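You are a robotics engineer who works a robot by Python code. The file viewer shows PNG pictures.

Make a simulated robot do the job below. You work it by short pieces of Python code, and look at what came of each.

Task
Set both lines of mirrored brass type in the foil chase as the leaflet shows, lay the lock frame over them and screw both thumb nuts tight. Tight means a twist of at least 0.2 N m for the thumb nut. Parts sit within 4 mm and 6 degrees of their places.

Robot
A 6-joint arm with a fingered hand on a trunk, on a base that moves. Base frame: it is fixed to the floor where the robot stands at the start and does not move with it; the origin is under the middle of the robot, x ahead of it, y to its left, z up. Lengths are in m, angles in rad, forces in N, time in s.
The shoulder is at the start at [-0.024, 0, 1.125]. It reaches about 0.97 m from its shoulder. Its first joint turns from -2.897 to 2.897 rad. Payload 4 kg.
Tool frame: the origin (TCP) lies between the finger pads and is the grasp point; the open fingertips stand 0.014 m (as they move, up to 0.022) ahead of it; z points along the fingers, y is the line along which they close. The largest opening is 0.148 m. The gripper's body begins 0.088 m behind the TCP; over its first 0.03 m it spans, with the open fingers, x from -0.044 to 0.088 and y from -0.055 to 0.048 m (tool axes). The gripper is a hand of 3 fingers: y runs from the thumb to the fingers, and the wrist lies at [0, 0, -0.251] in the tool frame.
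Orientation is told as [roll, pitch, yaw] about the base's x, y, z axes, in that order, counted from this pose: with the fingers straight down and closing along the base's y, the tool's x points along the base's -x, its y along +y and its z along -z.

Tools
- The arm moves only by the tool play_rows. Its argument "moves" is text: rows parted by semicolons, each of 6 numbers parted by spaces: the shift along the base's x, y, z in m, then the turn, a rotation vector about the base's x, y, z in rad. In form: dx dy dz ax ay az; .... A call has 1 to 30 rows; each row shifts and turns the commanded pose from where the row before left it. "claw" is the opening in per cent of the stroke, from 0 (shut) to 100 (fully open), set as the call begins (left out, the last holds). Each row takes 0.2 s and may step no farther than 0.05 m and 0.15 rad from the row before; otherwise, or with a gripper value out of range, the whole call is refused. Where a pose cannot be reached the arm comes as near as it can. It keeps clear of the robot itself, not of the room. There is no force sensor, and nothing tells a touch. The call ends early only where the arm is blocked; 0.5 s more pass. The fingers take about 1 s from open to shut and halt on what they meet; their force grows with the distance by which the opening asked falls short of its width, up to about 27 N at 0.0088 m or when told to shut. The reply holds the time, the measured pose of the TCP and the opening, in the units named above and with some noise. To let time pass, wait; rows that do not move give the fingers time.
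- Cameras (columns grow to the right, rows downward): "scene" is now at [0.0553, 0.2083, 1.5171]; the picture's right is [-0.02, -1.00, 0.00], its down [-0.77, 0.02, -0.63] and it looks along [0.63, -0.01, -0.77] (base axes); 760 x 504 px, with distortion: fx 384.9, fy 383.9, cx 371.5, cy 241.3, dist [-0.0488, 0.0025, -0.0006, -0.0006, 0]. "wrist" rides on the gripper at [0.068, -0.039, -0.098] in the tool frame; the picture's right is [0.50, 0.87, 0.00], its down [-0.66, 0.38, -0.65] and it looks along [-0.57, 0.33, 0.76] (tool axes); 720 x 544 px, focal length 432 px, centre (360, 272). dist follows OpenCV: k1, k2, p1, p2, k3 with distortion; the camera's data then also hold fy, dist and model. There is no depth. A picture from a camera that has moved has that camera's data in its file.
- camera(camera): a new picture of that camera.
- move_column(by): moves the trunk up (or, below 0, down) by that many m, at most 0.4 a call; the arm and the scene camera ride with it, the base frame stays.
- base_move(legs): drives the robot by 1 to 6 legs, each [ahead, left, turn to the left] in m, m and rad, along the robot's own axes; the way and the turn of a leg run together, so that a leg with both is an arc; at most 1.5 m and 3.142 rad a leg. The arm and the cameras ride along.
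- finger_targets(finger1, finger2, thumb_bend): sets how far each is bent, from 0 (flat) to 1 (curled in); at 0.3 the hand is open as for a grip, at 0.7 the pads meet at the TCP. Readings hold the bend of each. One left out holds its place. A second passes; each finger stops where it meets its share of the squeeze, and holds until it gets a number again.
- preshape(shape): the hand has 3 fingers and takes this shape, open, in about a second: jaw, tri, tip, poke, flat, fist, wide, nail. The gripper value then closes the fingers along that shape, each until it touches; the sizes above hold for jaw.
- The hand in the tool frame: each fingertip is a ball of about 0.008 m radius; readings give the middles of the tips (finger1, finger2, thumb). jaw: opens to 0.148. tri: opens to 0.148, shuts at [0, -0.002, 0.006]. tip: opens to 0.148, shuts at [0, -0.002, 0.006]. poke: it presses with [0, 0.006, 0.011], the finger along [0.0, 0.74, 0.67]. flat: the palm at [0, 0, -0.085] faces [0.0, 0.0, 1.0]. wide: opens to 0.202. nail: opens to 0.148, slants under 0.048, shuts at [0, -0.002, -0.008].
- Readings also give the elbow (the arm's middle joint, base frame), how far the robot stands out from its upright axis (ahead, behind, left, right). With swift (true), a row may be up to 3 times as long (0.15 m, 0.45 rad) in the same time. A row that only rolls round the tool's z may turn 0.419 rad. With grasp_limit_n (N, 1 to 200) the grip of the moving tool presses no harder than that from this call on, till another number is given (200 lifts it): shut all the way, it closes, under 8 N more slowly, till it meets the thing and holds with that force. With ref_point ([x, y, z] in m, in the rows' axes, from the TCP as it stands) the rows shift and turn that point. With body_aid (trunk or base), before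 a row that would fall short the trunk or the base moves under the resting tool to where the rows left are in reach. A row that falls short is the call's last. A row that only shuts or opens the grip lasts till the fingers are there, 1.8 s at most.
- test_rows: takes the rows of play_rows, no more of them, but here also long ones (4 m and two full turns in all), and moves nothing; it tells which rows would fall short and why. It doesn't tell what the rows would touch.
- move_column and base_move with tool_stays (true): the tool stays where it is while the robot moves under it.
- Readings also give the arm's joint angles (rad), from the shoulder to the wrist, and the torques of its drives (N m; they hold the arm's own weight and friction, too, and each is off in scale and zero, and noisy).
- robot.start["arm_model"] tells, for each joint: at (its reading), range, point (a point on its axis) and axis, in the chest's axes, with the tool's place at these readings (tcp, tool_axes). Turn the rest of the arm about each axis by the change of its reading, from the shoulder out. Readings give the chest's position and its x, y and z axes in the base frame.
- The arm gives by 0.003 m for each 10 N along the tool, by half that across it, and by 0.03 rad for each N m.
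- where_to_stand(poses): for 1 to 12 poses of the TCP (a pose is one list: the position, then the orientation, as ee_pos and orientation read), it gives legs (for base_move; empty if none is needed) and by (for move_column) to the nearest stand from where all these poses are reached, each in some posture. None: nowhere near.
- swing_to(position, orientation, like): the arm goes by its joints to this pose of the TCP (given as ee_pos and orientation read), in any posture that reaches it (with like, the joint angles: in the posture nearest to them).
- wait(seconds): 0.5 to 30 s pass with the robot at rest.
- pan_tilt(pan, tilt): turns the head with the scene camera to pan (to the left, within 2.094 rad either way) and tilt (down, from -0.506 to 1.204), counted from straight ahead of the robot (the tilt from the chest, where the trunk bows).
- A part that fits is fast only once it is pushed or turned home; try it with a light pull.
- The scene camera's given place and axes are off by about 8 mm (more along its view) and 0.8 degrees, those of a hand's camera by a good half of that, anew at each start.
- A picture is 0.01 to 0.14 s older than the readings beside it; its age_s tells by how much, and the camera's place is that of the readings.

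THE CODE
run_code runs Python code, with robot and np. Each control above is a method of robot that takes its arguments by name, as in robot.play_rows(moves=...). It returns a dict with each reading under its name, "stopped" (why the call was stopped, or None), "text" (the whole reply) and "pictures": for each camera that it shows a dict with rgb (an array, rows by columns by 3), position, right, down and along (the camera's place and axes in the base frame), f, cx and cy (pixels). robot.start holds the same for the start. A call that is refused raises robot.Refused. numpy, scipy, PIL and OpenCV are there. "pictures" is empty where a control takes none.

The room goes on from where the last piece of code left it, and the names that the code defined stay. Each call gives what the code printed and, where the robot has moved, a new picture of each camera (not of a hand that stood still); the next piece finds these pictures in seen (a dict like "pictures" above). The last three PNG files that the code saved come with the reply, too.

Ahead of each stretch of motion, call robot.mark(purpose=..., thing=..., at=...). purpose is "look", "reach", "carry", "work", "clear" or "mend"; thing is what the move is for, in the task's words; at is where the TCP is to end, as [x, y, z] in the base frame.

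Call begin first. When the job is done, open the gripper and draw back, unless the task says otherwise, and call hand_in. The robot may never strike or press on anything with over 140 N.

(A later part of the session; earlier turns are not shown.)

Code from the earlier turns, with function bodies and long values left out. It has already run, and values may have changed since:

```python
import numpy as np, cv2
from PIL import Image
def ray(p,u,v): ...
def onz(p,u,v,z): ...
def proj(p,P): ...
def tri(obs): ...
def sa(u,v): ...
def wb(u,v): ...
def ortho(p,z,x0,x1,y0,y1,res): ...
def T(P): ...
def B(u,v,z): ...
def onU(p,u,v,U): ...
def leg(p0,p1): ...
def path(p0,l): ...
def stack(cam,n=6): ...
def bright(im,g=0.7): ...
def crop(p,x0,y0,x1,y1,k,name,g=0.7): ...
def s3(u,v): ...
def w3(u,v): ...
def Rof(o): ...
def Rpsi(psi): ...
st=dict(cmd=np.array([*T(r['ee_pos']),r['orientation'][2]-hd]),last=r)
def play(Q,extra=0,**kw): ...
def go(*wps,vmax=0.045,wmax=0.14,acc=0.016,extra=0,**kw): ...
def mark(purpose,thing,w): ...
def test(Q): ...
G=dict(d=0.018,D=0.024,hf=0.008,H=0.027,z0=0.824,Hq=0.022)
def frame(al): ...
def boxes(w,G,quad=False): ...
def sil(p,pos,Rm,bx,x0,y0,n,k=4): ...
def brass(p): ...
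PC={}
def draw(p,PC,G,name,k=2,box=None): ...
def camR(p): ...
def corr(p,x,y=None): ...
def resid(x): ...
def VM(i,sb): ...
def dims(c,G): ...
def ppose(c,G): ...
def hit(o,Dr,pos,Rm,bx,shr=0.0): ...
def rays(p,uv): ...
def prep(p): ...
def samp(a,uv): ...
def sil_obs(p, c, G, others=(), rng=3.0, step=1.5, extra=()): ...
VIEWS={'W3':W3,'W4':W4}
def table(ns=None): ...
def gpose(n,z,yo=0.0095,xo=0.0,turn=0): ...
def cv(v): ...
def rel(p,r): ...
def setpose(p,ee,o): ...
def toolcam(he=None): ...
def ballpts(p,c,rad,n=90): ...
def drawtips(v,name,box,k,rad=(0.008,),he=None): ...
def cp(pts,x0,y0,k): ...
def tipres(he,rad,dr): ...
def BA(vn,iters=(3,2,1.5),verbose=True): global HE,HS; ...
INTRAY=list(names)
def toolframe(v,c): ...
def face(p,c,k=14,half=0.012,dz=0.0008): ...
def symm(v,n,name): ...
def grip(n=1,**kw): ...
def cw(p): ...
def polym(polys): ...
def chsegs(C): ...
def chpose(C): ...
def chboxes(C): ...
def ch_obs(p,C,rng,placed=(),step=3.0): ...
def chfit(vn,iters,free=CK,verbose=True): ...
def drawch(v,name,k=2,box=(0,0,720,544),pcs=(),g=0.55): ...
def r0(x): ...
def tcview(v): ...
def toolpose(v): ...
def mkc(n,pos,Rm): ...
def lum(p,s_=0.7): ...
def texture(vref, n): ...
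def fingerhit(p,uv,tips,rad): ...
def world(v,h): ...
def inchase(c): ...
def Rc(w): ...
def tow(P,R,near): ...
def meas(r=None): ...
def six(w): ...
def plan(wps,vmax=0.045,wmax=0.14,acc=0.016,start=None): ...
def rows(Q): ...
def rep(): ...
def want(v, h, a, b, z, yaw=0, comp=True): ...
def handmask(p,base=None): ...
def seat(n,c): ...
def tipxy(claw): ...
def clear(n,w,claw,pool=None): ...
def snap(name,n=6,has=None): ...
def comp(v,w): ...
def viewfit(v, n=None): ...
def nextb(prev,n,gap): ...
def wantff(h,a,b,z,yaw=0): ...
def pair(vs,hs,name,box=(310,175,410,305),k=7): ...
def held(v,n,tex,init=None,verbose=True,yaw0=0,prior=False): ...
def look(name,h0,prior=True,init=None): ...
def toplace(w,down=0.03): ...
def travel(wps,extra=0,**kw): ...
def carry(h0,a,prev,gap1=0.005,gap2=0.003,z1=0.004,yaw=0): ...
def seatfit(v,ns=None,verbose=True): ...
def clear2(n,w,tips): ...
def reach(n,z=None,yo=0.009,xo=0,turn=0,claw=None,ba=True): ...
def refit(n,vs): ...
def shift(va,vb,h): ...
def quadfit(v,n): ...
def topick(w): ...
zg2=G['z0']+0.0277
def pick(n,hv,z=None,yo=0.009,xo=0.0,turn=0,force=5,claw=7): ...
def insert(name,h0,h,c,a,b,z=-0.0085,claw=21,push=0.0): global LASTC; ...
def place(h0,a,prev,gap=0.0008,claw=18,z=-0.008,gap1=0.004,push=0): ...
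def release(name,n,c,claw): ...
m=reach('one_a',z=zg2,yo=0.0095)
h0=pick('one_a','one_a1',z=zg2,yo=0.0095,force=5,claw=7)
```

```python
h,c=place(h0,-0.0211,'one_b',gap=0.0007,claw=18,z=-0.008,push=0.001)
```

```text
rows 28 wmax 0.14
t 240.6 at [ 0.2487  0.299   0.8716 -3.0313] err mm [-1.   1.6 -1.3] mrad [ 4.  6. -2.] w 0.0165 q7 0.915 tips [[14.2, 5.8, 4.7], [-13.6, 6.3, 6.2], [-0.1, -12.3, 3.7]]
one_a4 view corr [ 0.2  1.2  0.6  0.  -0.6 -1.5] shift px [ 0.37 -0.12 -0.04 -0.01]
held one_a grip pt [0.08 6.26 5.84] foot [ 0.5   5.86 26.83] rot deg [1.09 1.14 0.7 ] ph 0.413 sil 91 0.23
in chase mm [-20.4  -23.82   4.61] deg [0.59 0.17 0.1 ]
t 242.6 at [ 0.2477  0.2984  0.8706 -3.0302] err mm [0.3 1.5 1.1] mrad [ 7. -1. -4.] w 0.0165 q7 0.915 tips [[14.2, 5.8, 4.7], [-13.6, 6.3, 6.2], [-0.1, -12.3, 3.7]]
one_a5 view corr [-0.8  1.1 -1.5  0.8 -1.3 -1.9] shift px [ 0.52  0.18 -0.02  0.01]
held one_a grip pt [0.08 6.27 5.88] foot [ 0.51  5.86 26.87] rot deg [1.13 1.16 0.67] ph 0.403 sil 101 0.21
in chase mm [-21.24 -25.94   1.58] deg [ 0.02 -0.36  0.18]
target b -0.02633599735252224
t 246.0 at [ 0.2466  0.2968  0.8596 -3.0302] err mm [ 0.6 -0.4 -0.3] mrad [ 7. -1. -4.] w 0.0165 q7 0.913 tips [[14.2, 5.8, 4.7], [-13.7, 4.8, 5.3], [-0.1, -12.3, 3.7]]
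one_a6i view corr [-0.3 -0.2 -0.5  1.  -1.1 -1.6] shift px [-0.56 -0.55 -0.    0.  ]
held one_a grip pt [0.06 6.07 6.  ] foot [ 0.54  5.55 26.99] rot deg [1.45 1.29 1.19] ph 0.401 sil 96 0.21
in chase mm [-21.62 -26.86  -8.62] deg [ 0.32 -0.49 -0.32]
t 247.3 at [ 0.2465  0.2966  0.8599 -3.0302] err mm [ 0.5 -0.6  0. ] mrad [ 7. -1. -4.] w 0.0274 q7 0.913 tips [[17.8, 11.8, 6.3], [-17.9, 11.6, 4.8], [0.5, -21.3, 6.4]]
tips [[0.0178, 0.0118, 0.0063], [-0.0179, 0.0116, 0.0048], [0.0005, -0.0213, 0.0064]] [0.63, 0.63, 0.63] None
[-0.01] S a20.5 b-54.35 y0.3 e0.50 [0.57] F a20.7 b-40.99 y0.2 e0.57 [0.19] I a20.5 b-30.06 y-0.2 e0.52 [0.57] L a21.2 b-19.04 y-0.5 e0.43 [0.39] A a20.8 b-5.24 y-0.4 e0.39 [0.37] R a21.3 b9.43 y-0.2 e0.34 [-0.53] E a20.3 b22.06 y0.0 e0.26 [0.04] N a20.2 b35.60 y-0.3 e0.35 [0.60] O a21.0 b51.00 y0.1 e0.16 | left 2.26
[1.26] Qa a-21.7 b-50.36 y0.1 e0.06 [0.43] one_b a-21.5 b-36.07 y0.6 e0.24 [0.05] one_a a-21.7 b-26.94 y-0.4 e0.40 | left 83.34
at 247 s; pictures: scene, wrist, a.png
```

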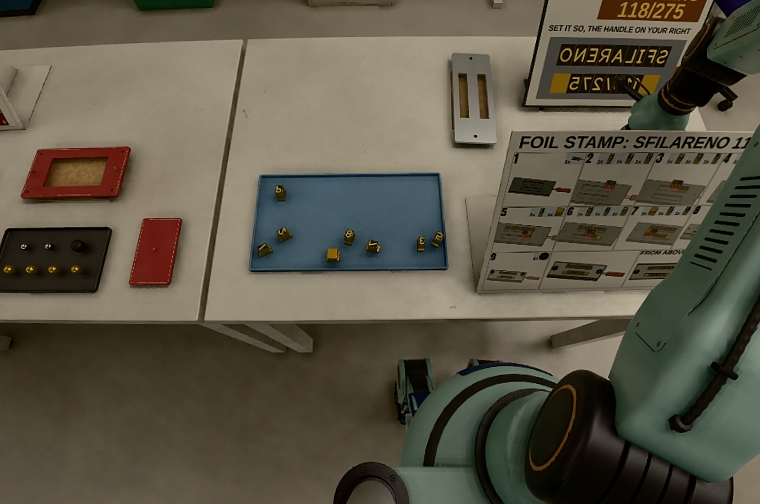

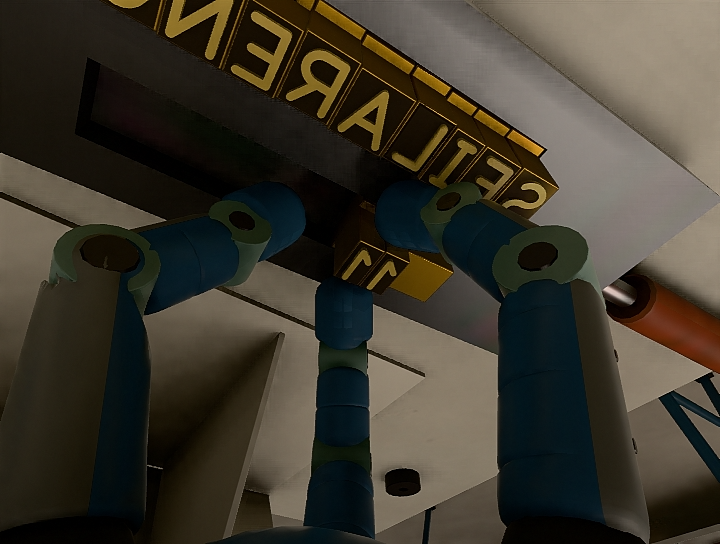

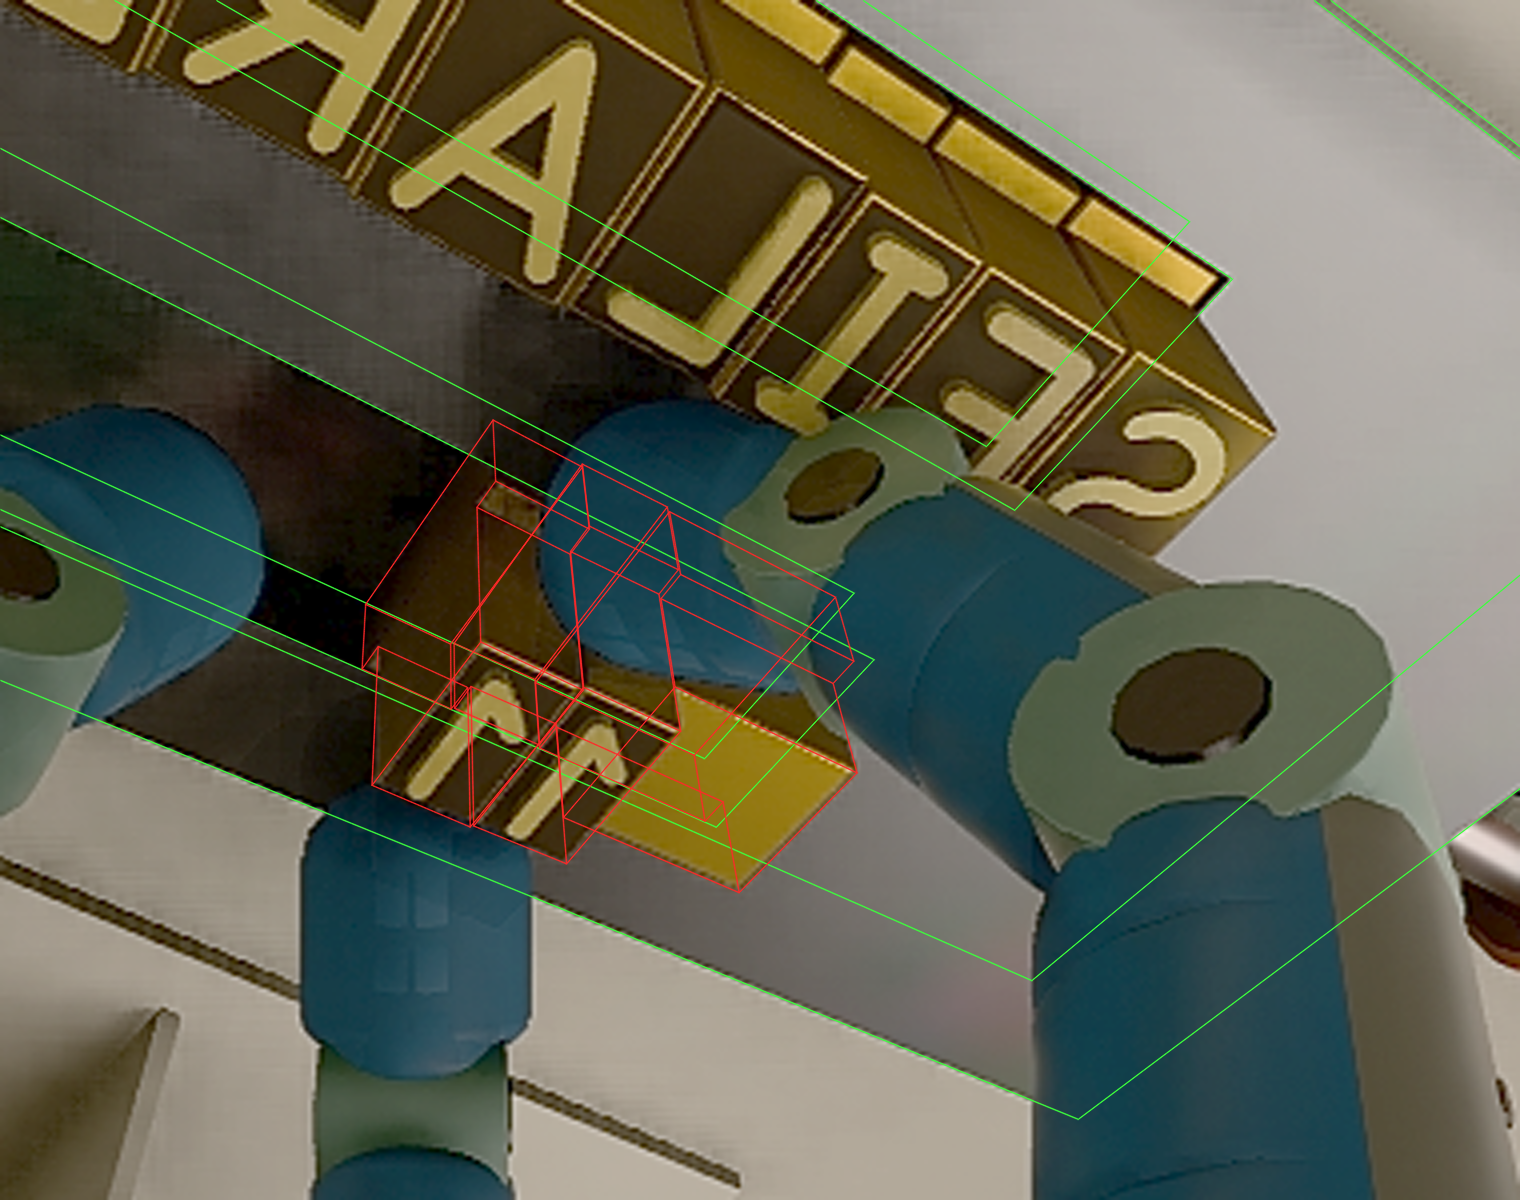

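```python
m=reach('eight',z=zg2,yo=0.0095); print(m)
```

```text
rows 20 wmax 0.14
t 251.7 at [ 0.7926  0.13    0.8759 -3.4874] err mm [0.1 1.3 0.8] mrad [4. 2. 1.] w 0.0278 q7 2.768 tips [[19.2, 11.8, 6.5], [-17.9, 11.6, 4.8], [0.5, -21.3, 6.4]]
eight1 corr [ 0.1  0.8 -1.1  0.5  0.5  0.9] eight n 112 mad 0.26 in tool [-0.4 10.2 50.8] yaw 0.3
eight  [0.7836 0.1255] al -20.1 w 12.61
[ 0.0052 -0.0005 -0.0076  0.0024  0.0053  0.005 ] 0.8241810289149495
['2.2 eight', '0.9 eight', '16.2 eight']
0.9
at 252 s; pictures: scene, wrist
```

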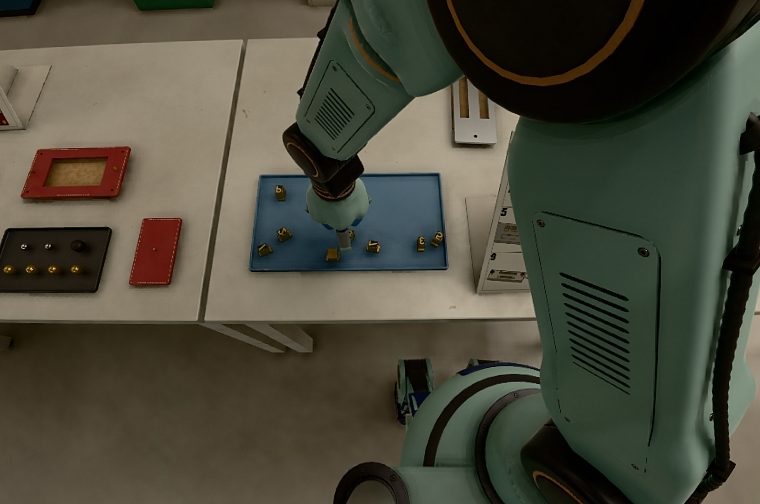

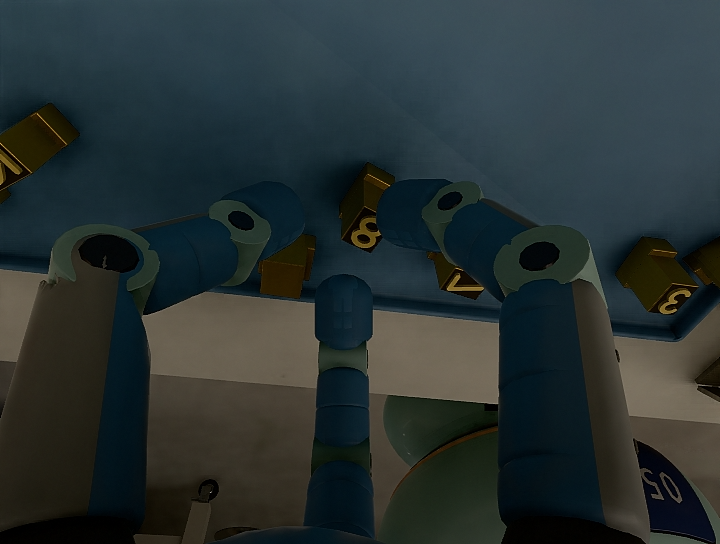

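```python
c=PC['eight']; P=np.array([c['x'],c['y'],G['z0']+0.0277]); L=[]
for k,v in VIEWS.items():
    try:
        if v['rgb'].shape[1]!=720: continue
        p=cv(k); uv=proj(p,P[None])[0]; d=np.linalg.norm(P-p['position']); 
        if 20<uv[0]<700 and 20<uv[1]<520 and (P-p['position'])@p['along']>0: L.append((round(d,3),k,np.round(uv)))
    except Exception as e: pass
L.sort(key=lambda x:x[0]); print(L[:12])
ims=[face(cv(k),c,14,0.012) for _,k,_ in L[:10]]
Image.fromarray(np.vstack([np.hstack(ims[:5]),np.hstack(ims[5:10])]).astype(np.uint8)).save('a.png')
```

```text
[(np.float64(0.112), 'I3', array([431., 139.])), (np.float64(0.113), 'I2', array([430., 140.])), (np.float64(0.134), 'I1', array([422., 102.])), (np.float64(0.155), 'eight1', array([367., 230.])), (np.float64(0.177), 'L2', array([570., 342.])), (np.float64(0.177), 'L3', array([572., 339.])), (np.float64(0.177), 'L3b', array([572., 339.])), (np.float64(0.183), 'F2', array([388., 391.])), (np.float64(0.183), 'F3', array([391., 389.])), (np.float64(0.191), 'A2', array([658., 332.])), (np.float64(0.191), 'A3', array([660., 337.])), (np.float64(0.192), 'L1', array([544., 300.]))]
at 252 s; pictures: a.png
```

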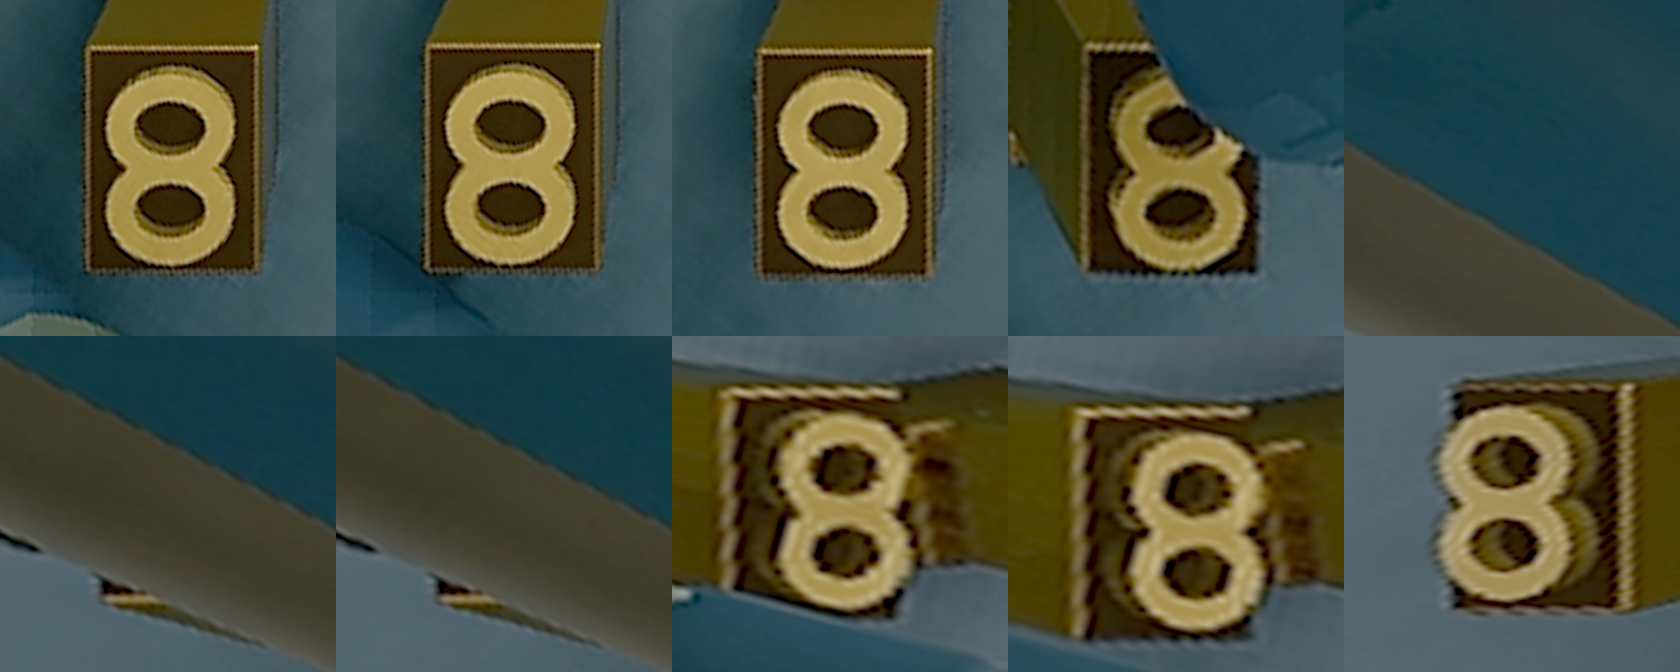

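```python
h0=pick('eight','eight1',z=zg2,yo=0.0095,xo=0.0004,force=5,claw=7)
```

```text
t 252.6 at [ 0.7939  0.128   0.8523 -3.4944] err mm [1.6 0.3 0.4] mrad [3. 5. 1.] w 0.0278 q7 2.796 tips [[19.2, 11.8, 6.5], [-17.9, 11.6, 4.8], [0.5, -21.3, 6.4]]
eight2 corr [-0.8 -0.9 -0.2 -0.2  0.7 -2.2] eight n 132 mad 0.15 in tool [ 0.6  9.5 28. ] yaw -0.3
refit eight al -20.1 w 12.56 mad 0.16
t 253.7 at [ 0.794   0.128   0.8525 -3.4944] err mm [1.7 0.4 0.6] mrad [3. 5. 1.] w 0.0154 q7 2.796 tips [[14.5, 6.1, 5.5], [-14.1, 6.8, 6.8], [0.2, -11.0, 4.4]]
tips [[0.0145, 0.0061, 0.0055], [-0.0141, 0.0068, 0.0068], [0.0002, -0.011, 0.0044]] [0.67, 0.65, 0.67] None
held eight grip pt [-1.06  5.73  6.6 ] foot [-0.53  5.13 27.59] rot deg [ 1.58  1.48 -3.38] ph 0.141 sil 135 0.2
at 254 s; pictures: scene, wrist, a.png
```

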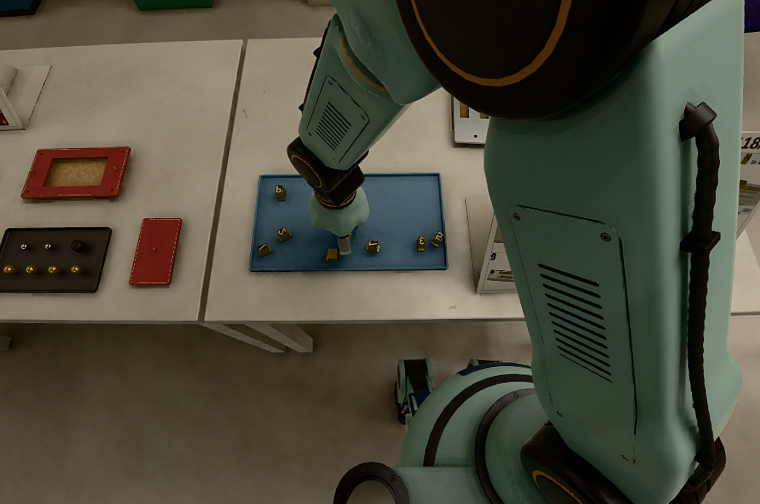

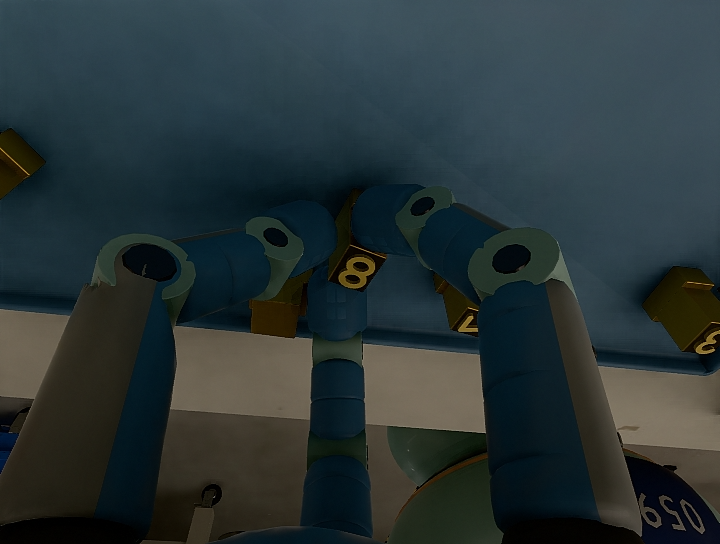

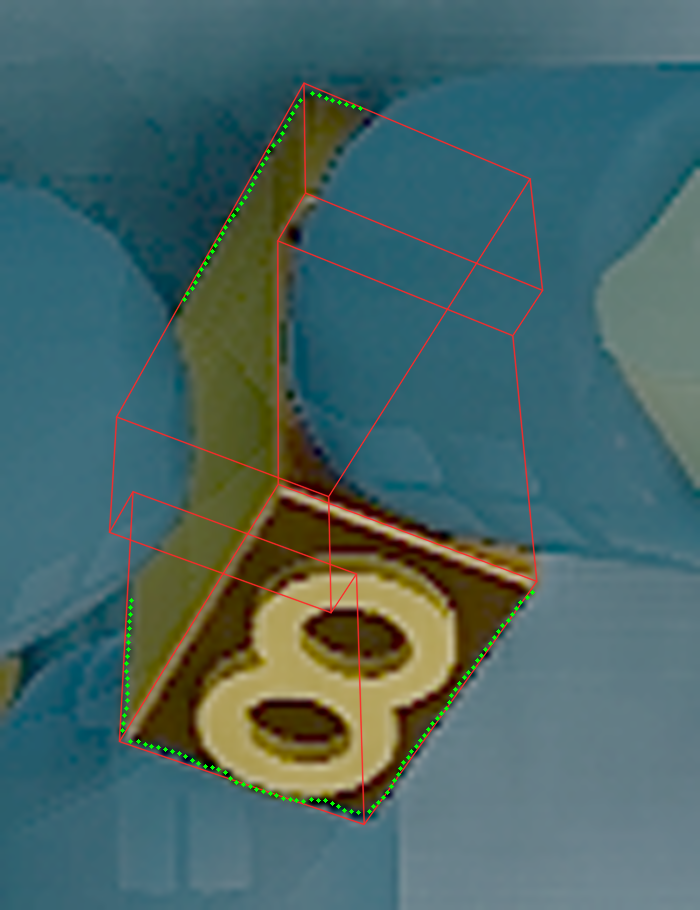

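```python
h,c=place(h0,-0.0211,'one_a',gap=0.0007,claw=18,z=-0.008,push=0.0013)
```

```text
rows 20 wmax 0.14
t 258.2 at [ 0.26    0.3     0.8722 -3.1069] err mm [-0.7  1.8 -1.3] mrad [ 2. -1.  4.] w 0.0139 q7 1.04 tips [[12.2, 3.9, 4.5], [-15.2, 5.8, 5.6], [0.0, -8.5, 3.8]]
eight4 view corr [-0.8  1.5  0.4 -0.9 -2.1 -1.3] shift px [-2.29 -1.32 -0.   -0.01]
held eight grip pt [-0.99  4.89  6.66] foot [-0.47  4.23 27.64] rot deg [ 1.77  1.48 -3.57] ph 0.202 sil 66 0.35
in chase mm [-20.57 -12.21   4.32] deg [-0.05  0.03  0.06]
SHIFTED
NOT INSERTED
at 258 s; pictures: scene, wrist, a.png
```

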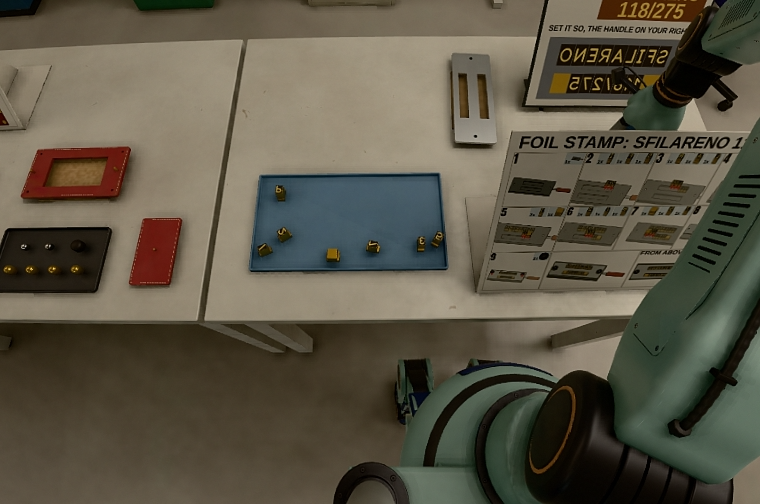

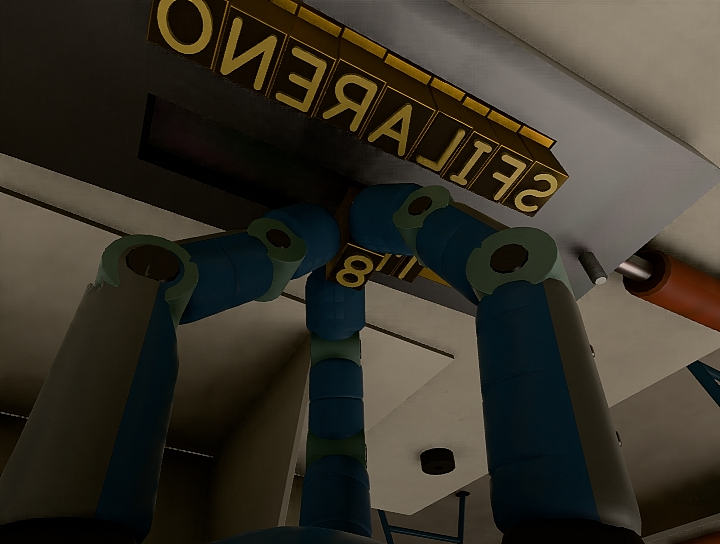

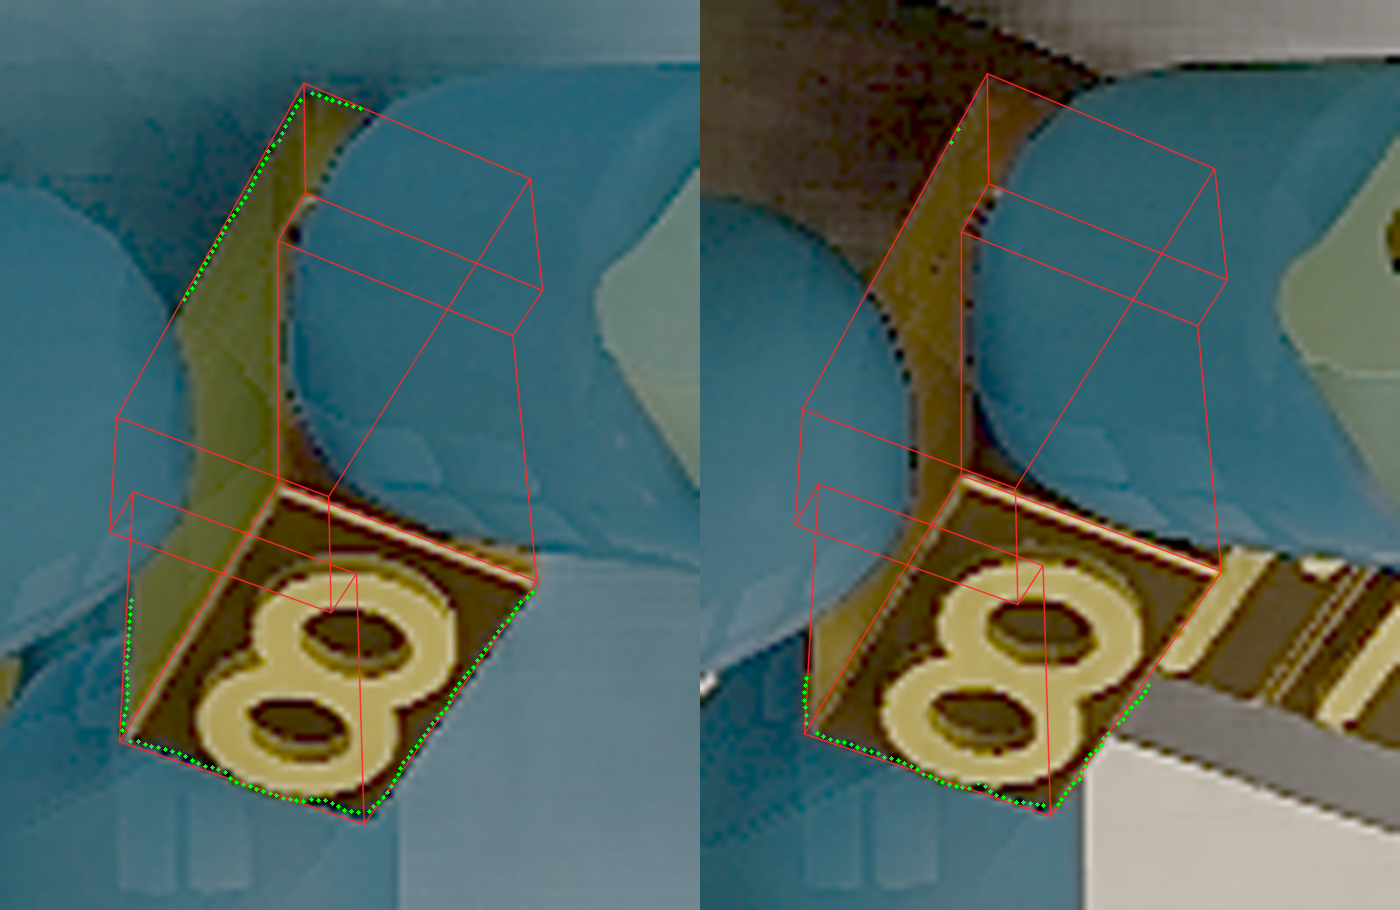

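```python
h0=h
go(want('eight4',h,-0.0211,nextb('one_a','eight',0.0007),0.0012,0),extra=1)
h,c=look('eight5',h0); print('target b',nextb('one_a','eight',0.0007)); pair([h0['v'],'eight5'],[h0,h],'a.png')
```

```text
t 258.8 at [ 0.2576  0.2981  0.8696 -3.1069] err mm [ 0.1  0.2 -0.8] mrad [ 3. -1.  4.] w 0.0139 q7 1.035 tips [[12.2, 3.9, 4.5], [-15.2, 5.8, 5.6], [0.0, -8.5, 3.8]]
eight5 view corr [-0.5  0.8 -0.  -0.7 -2.  -1. ] shift px [-0.01 -0.01  0.    0.  ]
held eight grip pt [-0.95  4.83  6.6 ] foot [-0.44  4.1  27.58] rot deg [ 1.94  1.46 -3.69] ph 0.196 sil 73 0.31
in chase mm [-21.87 -14.49   1.36] deg [0.12 0.05 0.19]
target b -0.015347771023841668
at 259 s; pictures: scene, wrist, a.png
```

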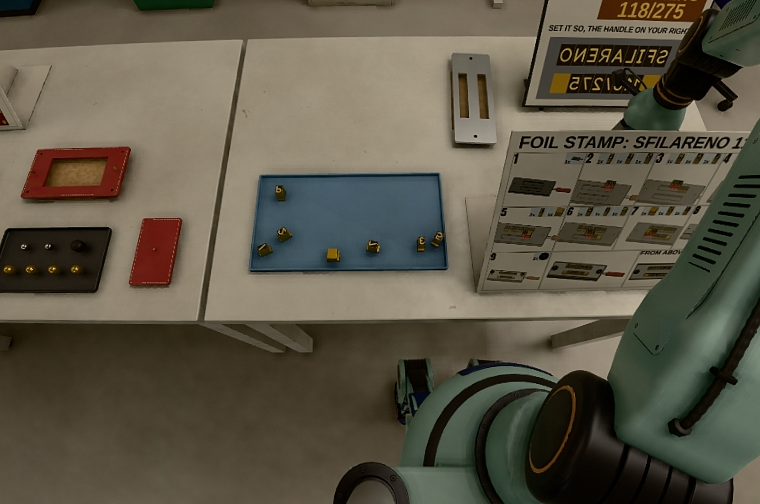

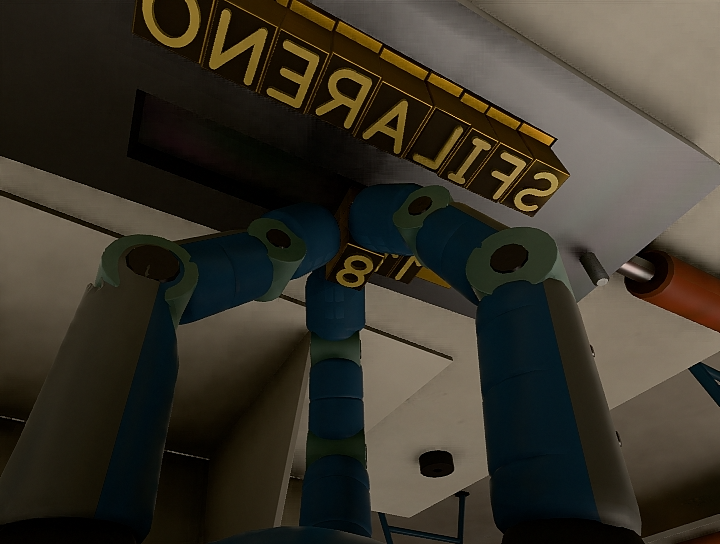

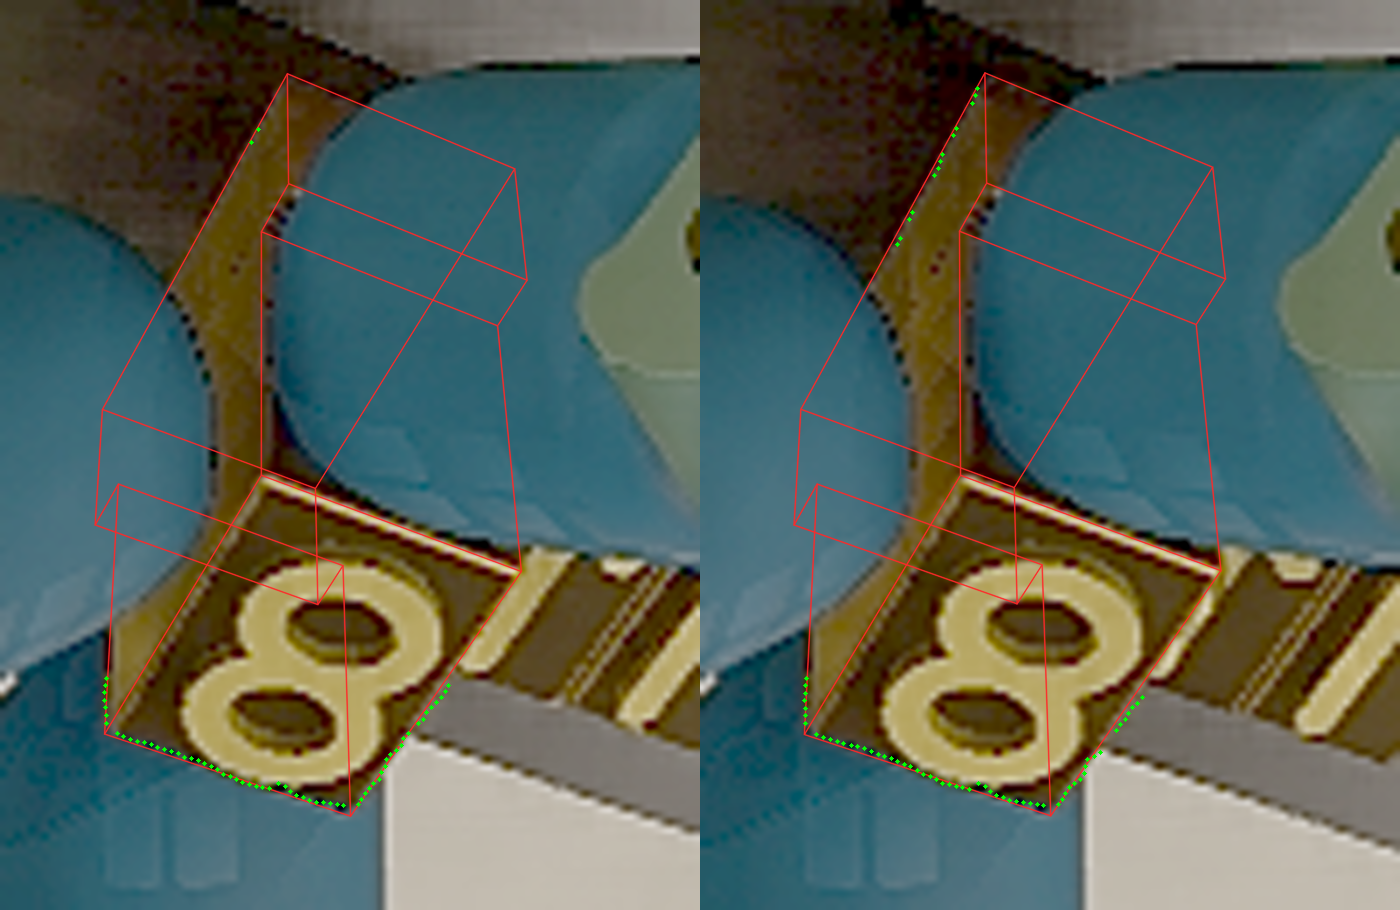

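```python
h,c=insert('eight6',h0,h,c,-0.0211,nextb('one_a','eight',0.0007),-0.008,18,0.0013)
```

```text
t 260.3 at [ 0.2566  0.2996  0.8617 -3.1069] err mm [1.1 0.7 0.7] mrad [ 3. -1.  4.] w 0.0139 q7 1.033 tips [[12.2, 3.9, 4.5], [-15.2, 5.8, 5.6], [0.0, -8.5, 3.8]]
eight6i view corr [-0.9  0.3 -1.1 -1.2 -2.2 -1.1] shift px [-0.36 -0.26 -0.   -0.01]
held eight grip pt [-0.92  4.53  6.58] foot [-0.45  3.34 27.54] rot deg [ 3.21  1.4  -3.45] ph 0.234 sil 47 0.23
in chase mm [-20.22 -15.5   -7.55] deg [ 1.39  0.04 -0.06]
t 261.3 at [ 0.2563  0.2994  0.8621 -3.107 ] err mm [0.9 0.5 1.1] mrad [ 3. -3.  4.] w 0.0266 q7 1.035 tips [[17.3, 10.5, 6.0], [-17.8, 10.6, 6.4], [0.0, -20.8, 6.7]]
tips [[0.0173, 0.0105, 0.006], [-0.0178, 0.0106, 0.0064], [0.0, -0.0208, 0.0067]] [0.63, 0.63, 0.63] None
[-0.00] S a20.5 b-54.35 y0.3 e0.60 [0.11] F a20.7 b-41.47 y0.6 e0.47 [0.69] I a20.5 b-30.06 y-0.2 e0.83 [0.58] L a21.2 b-19.04 y-0.5 e0.55 [0.28] A a20.8 b-5.37 y-0.6 e0.37 [0.40] R a21.3 b9.31 y-0.3 e0.31 [0.19] E a20.6 b22.65 y0.2 e0.34 [0.02] N a20.6 b36.14 y-0.4 e0.47 [0.08] O a21.0 b51.00 y0.1 e0.16 | left 2.28
[0.95] Qa a-21.8 b-50.68 y0.1 e0.07 [0.44] one_b a-21.5 b-36.40 y0.6 e0.30 [0.04] one_a a-21.8 b-27.28 y-0.6 e0.41 [0.58] eight a-21.0 b-15.80 y0.2 e0.20 | left 70.52
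at 261 s; pictures: scene, wrist, a.png
```

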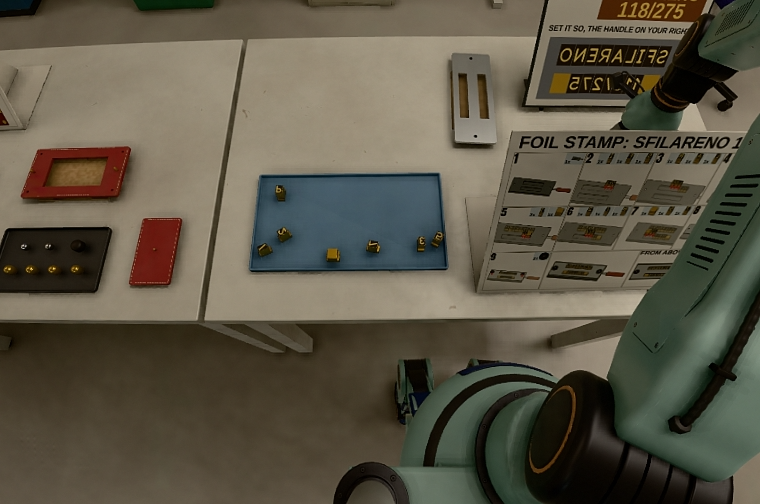

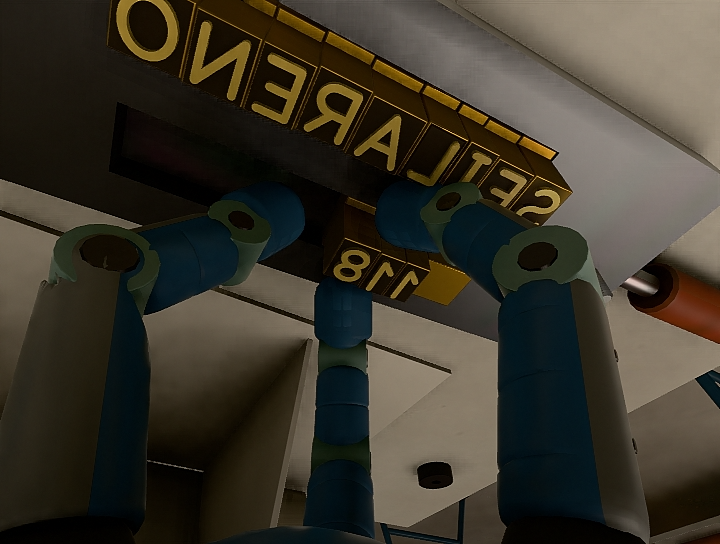

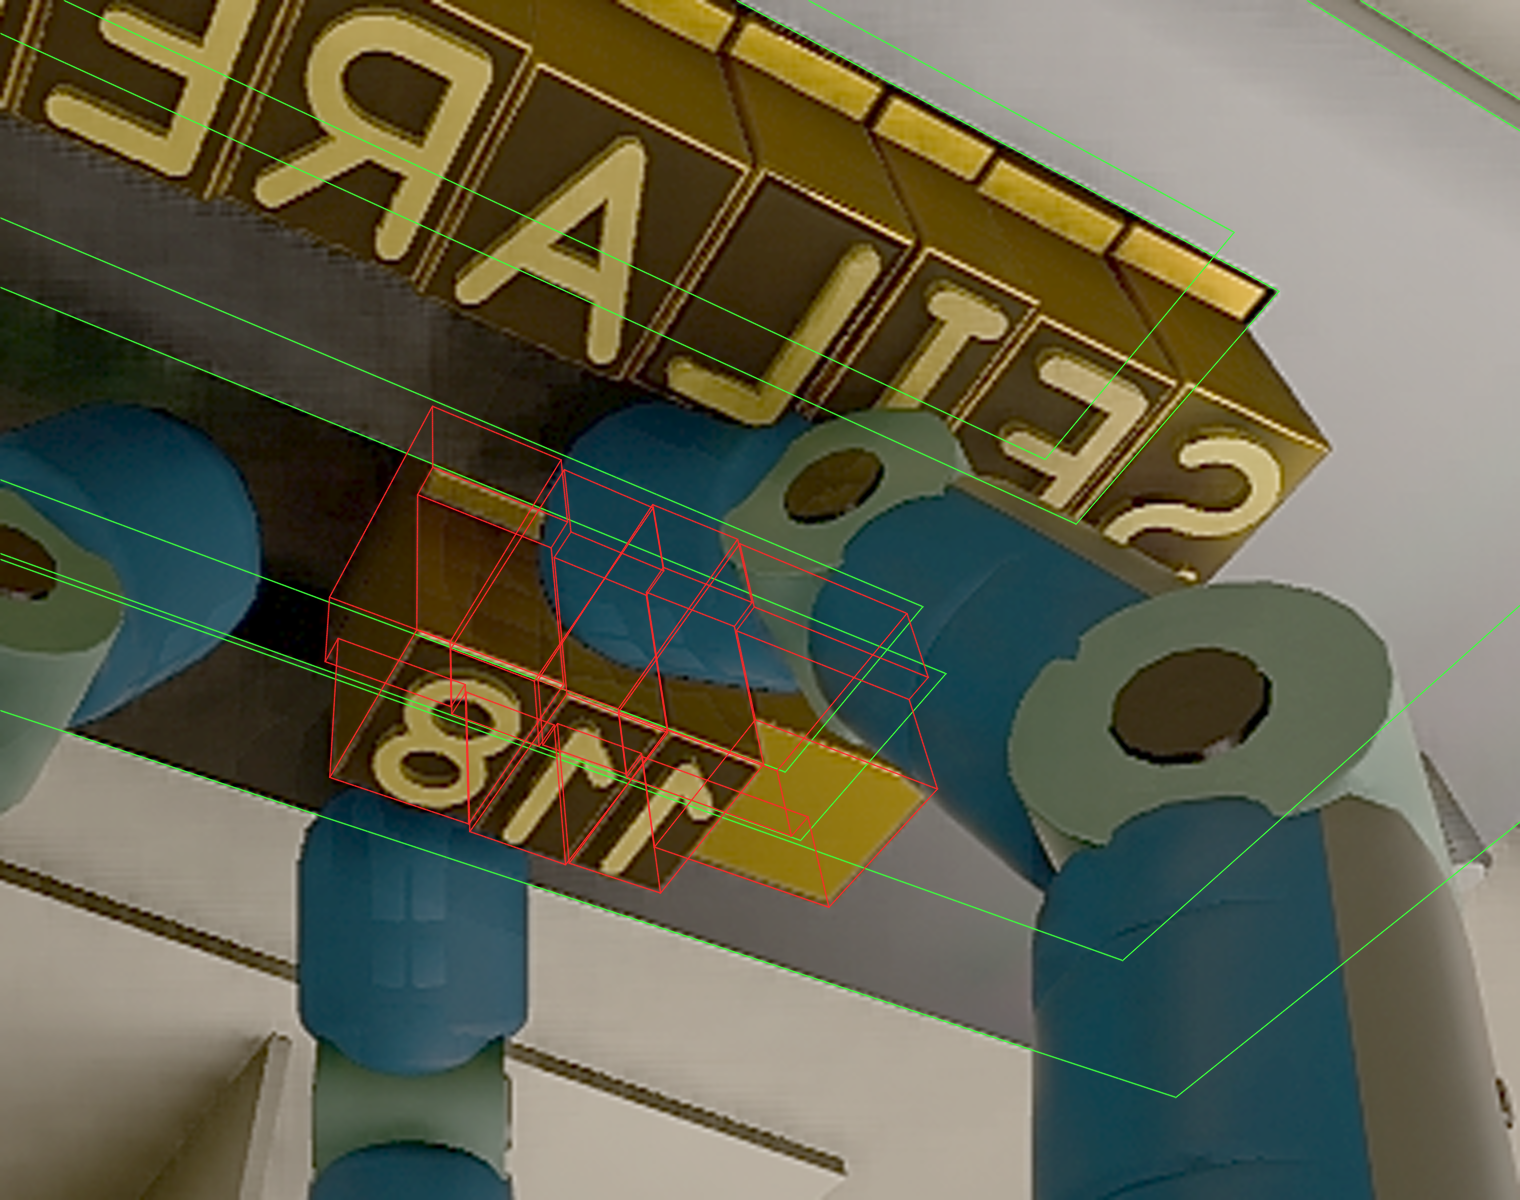

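```python
tips=[[0.0185,0.0107,0.006],[-0.0185,0.0107,0.006],[0,-0.021,0.006]]
for yo in (0.0085,0.0095,0.0105):
  for xo in (-0.001,0,0.001):
    print(yo,xo,clear2('slash',gpose('slash',zg2,yo,xo,0),tips))
print(gpose('slash',zg2,0.0095,0,0))
def clr(n,w,tips,excl=()):
    global INTRAY
    sv=INTRAY; INTRAY=[m for m in sv if m not in excl]
    try: return clear2(n,w,tips)
    finally: INTRAY=sv
print(clr('slash',gpose('slash',zg2,0.0095,0,0),tips,['slash']))
```

```text
0.0085 -0.001 ['2.5 slash', '0.5 slash', '16.1 slash']
0.0085 0 ['1.5 slash', '1.0 two', '16.1 slash']
0.0085 0.001 ['0.5 slash', '0.1 two', '16.1 slash']
0.0095 -0.001 ['2.5 slash', '0.5 slash', '17.1 slash']
0.0095 0 ['1.5 slash', '1.2 two', '17.1 slash']
0.0095 0.001 ['0.5 slash', '0.3 two', '17.1 slash']
0.0105 -0.001 ['2.5 slash', '0.5 slash', '18.1 slash']
0.0105 0 ['1.5 slash', '1.3 two', '18.1 slash']
0.0105 0.001 ['0.5 slash', '0.5 two', '18.1 slash']
[ 0.9329  0.0904  0.8517 -1.1374]
['43.5 two', '1.2 two', '41.1 two']
at 261 s; pictures: none, as the robot has not moved
```

```python
m=reach('slash',z=zg2,yo=0.010,xo=-0.0002); print(m)
print(clr('slash',gpose('slash',zg2,0.010,-0.0002,0),st['last']['fingertips'],['slash']))
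```

```text
rows 23 wmax 0.14
t 266.4 at [ 0.9327  0.0894  0.874  -1.1392] err mm [-0.2 -0.4 -1.1] mrad [-2. -6.  1.] w 0.0262 q7 0.691 tips [[17.8, 9.8, 6.0], [-17.8, 10.6, 6.4], [0.0, -20.8, 6.7]]
slash1 corr [ 1.5 -1.8 -0.3 -1.  -0.8  0.5] slash n 112 mad 0.13 in tool [ 0.5  7.9 49.6] yaw -0.1
slash  [0.9368 0.0986] al 114.9 w 10.12
[ 0.0051 -0.0005 -0.0076  0.0024  0.0063  0.0039] 0.8240788997527199
['1.0 slash', '0.6 slash', '17.4 slash']
0.6
['43.3 two', '2.0 two', '41.3 two']
at 266 s; pictures: scene, wrist
```

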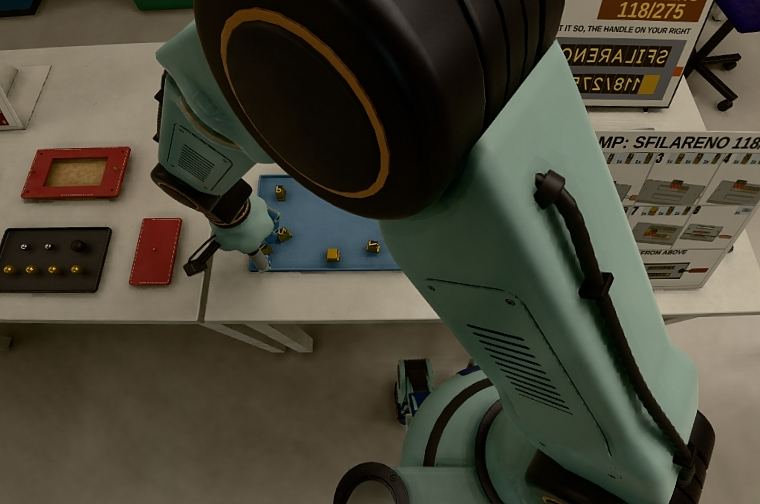

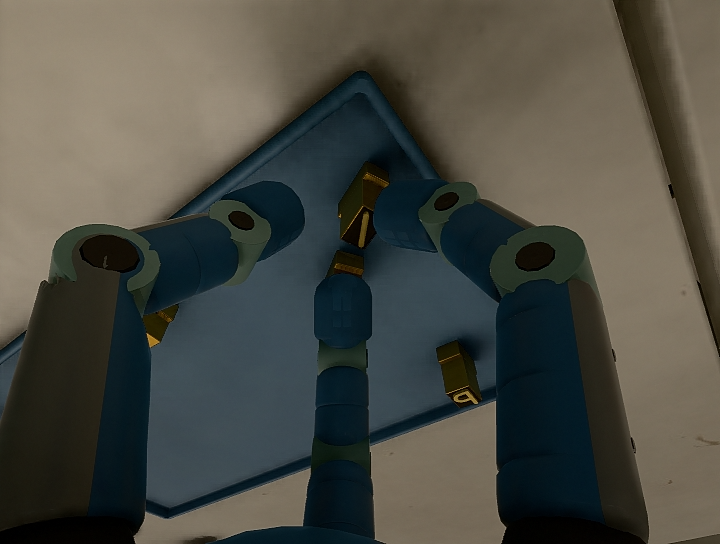

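```python
h0=pick('slash','slash1',z=zg2,yo=0.010,xo=0.0,force=5,claw=7)
```

```text
t 267.3 at [ 0.9334  0.0876  0.8533 -1.1292] err mm [ 1.  -0.4  0.2] mrad [ 6. -1.  3.] w 0.0262 q7 0.681 tips [[17.8, 9.8, 6.0], [-17.8, 10.6, 6.4], [0.0, -20.8, 6.7]]
slash2 corr [ 0.4 -1.1 -1.1 -0.   2.3 -0.8] slash n 105 mad 0.13 in tool [-0.9 10.5 28.1] yaw 0.4
refit slash al 114.7 w 10.15 mad 0.11
t 272.5 at [ 0.9334  0.0876  0.8534 -1.1292] err mm [ 1.  -0.4  0.3] mrad [6. 0. 5.] w 0.0168 q7 0.681 tips [[13.5, 5.8, 4.6], [-14.9, 6.3, 5.1], [0.2, -11.5, 4.6]]
tips [[0.0135, 0.0058, 0.0046], [-0.0149, 0.0063, 0.0051], [0.0002, -0.0115, 0.0046]] [0.66, 0.66, 0.66] None
held slash grip pt [-0.16  6.86  5.78] foot [ 0.21  6.52 26.77] rot deg [0.94 1.01 1.37] ph 0.128 sil 127 0.23
at 273 s; pictures: scene, wrist, a.png
```

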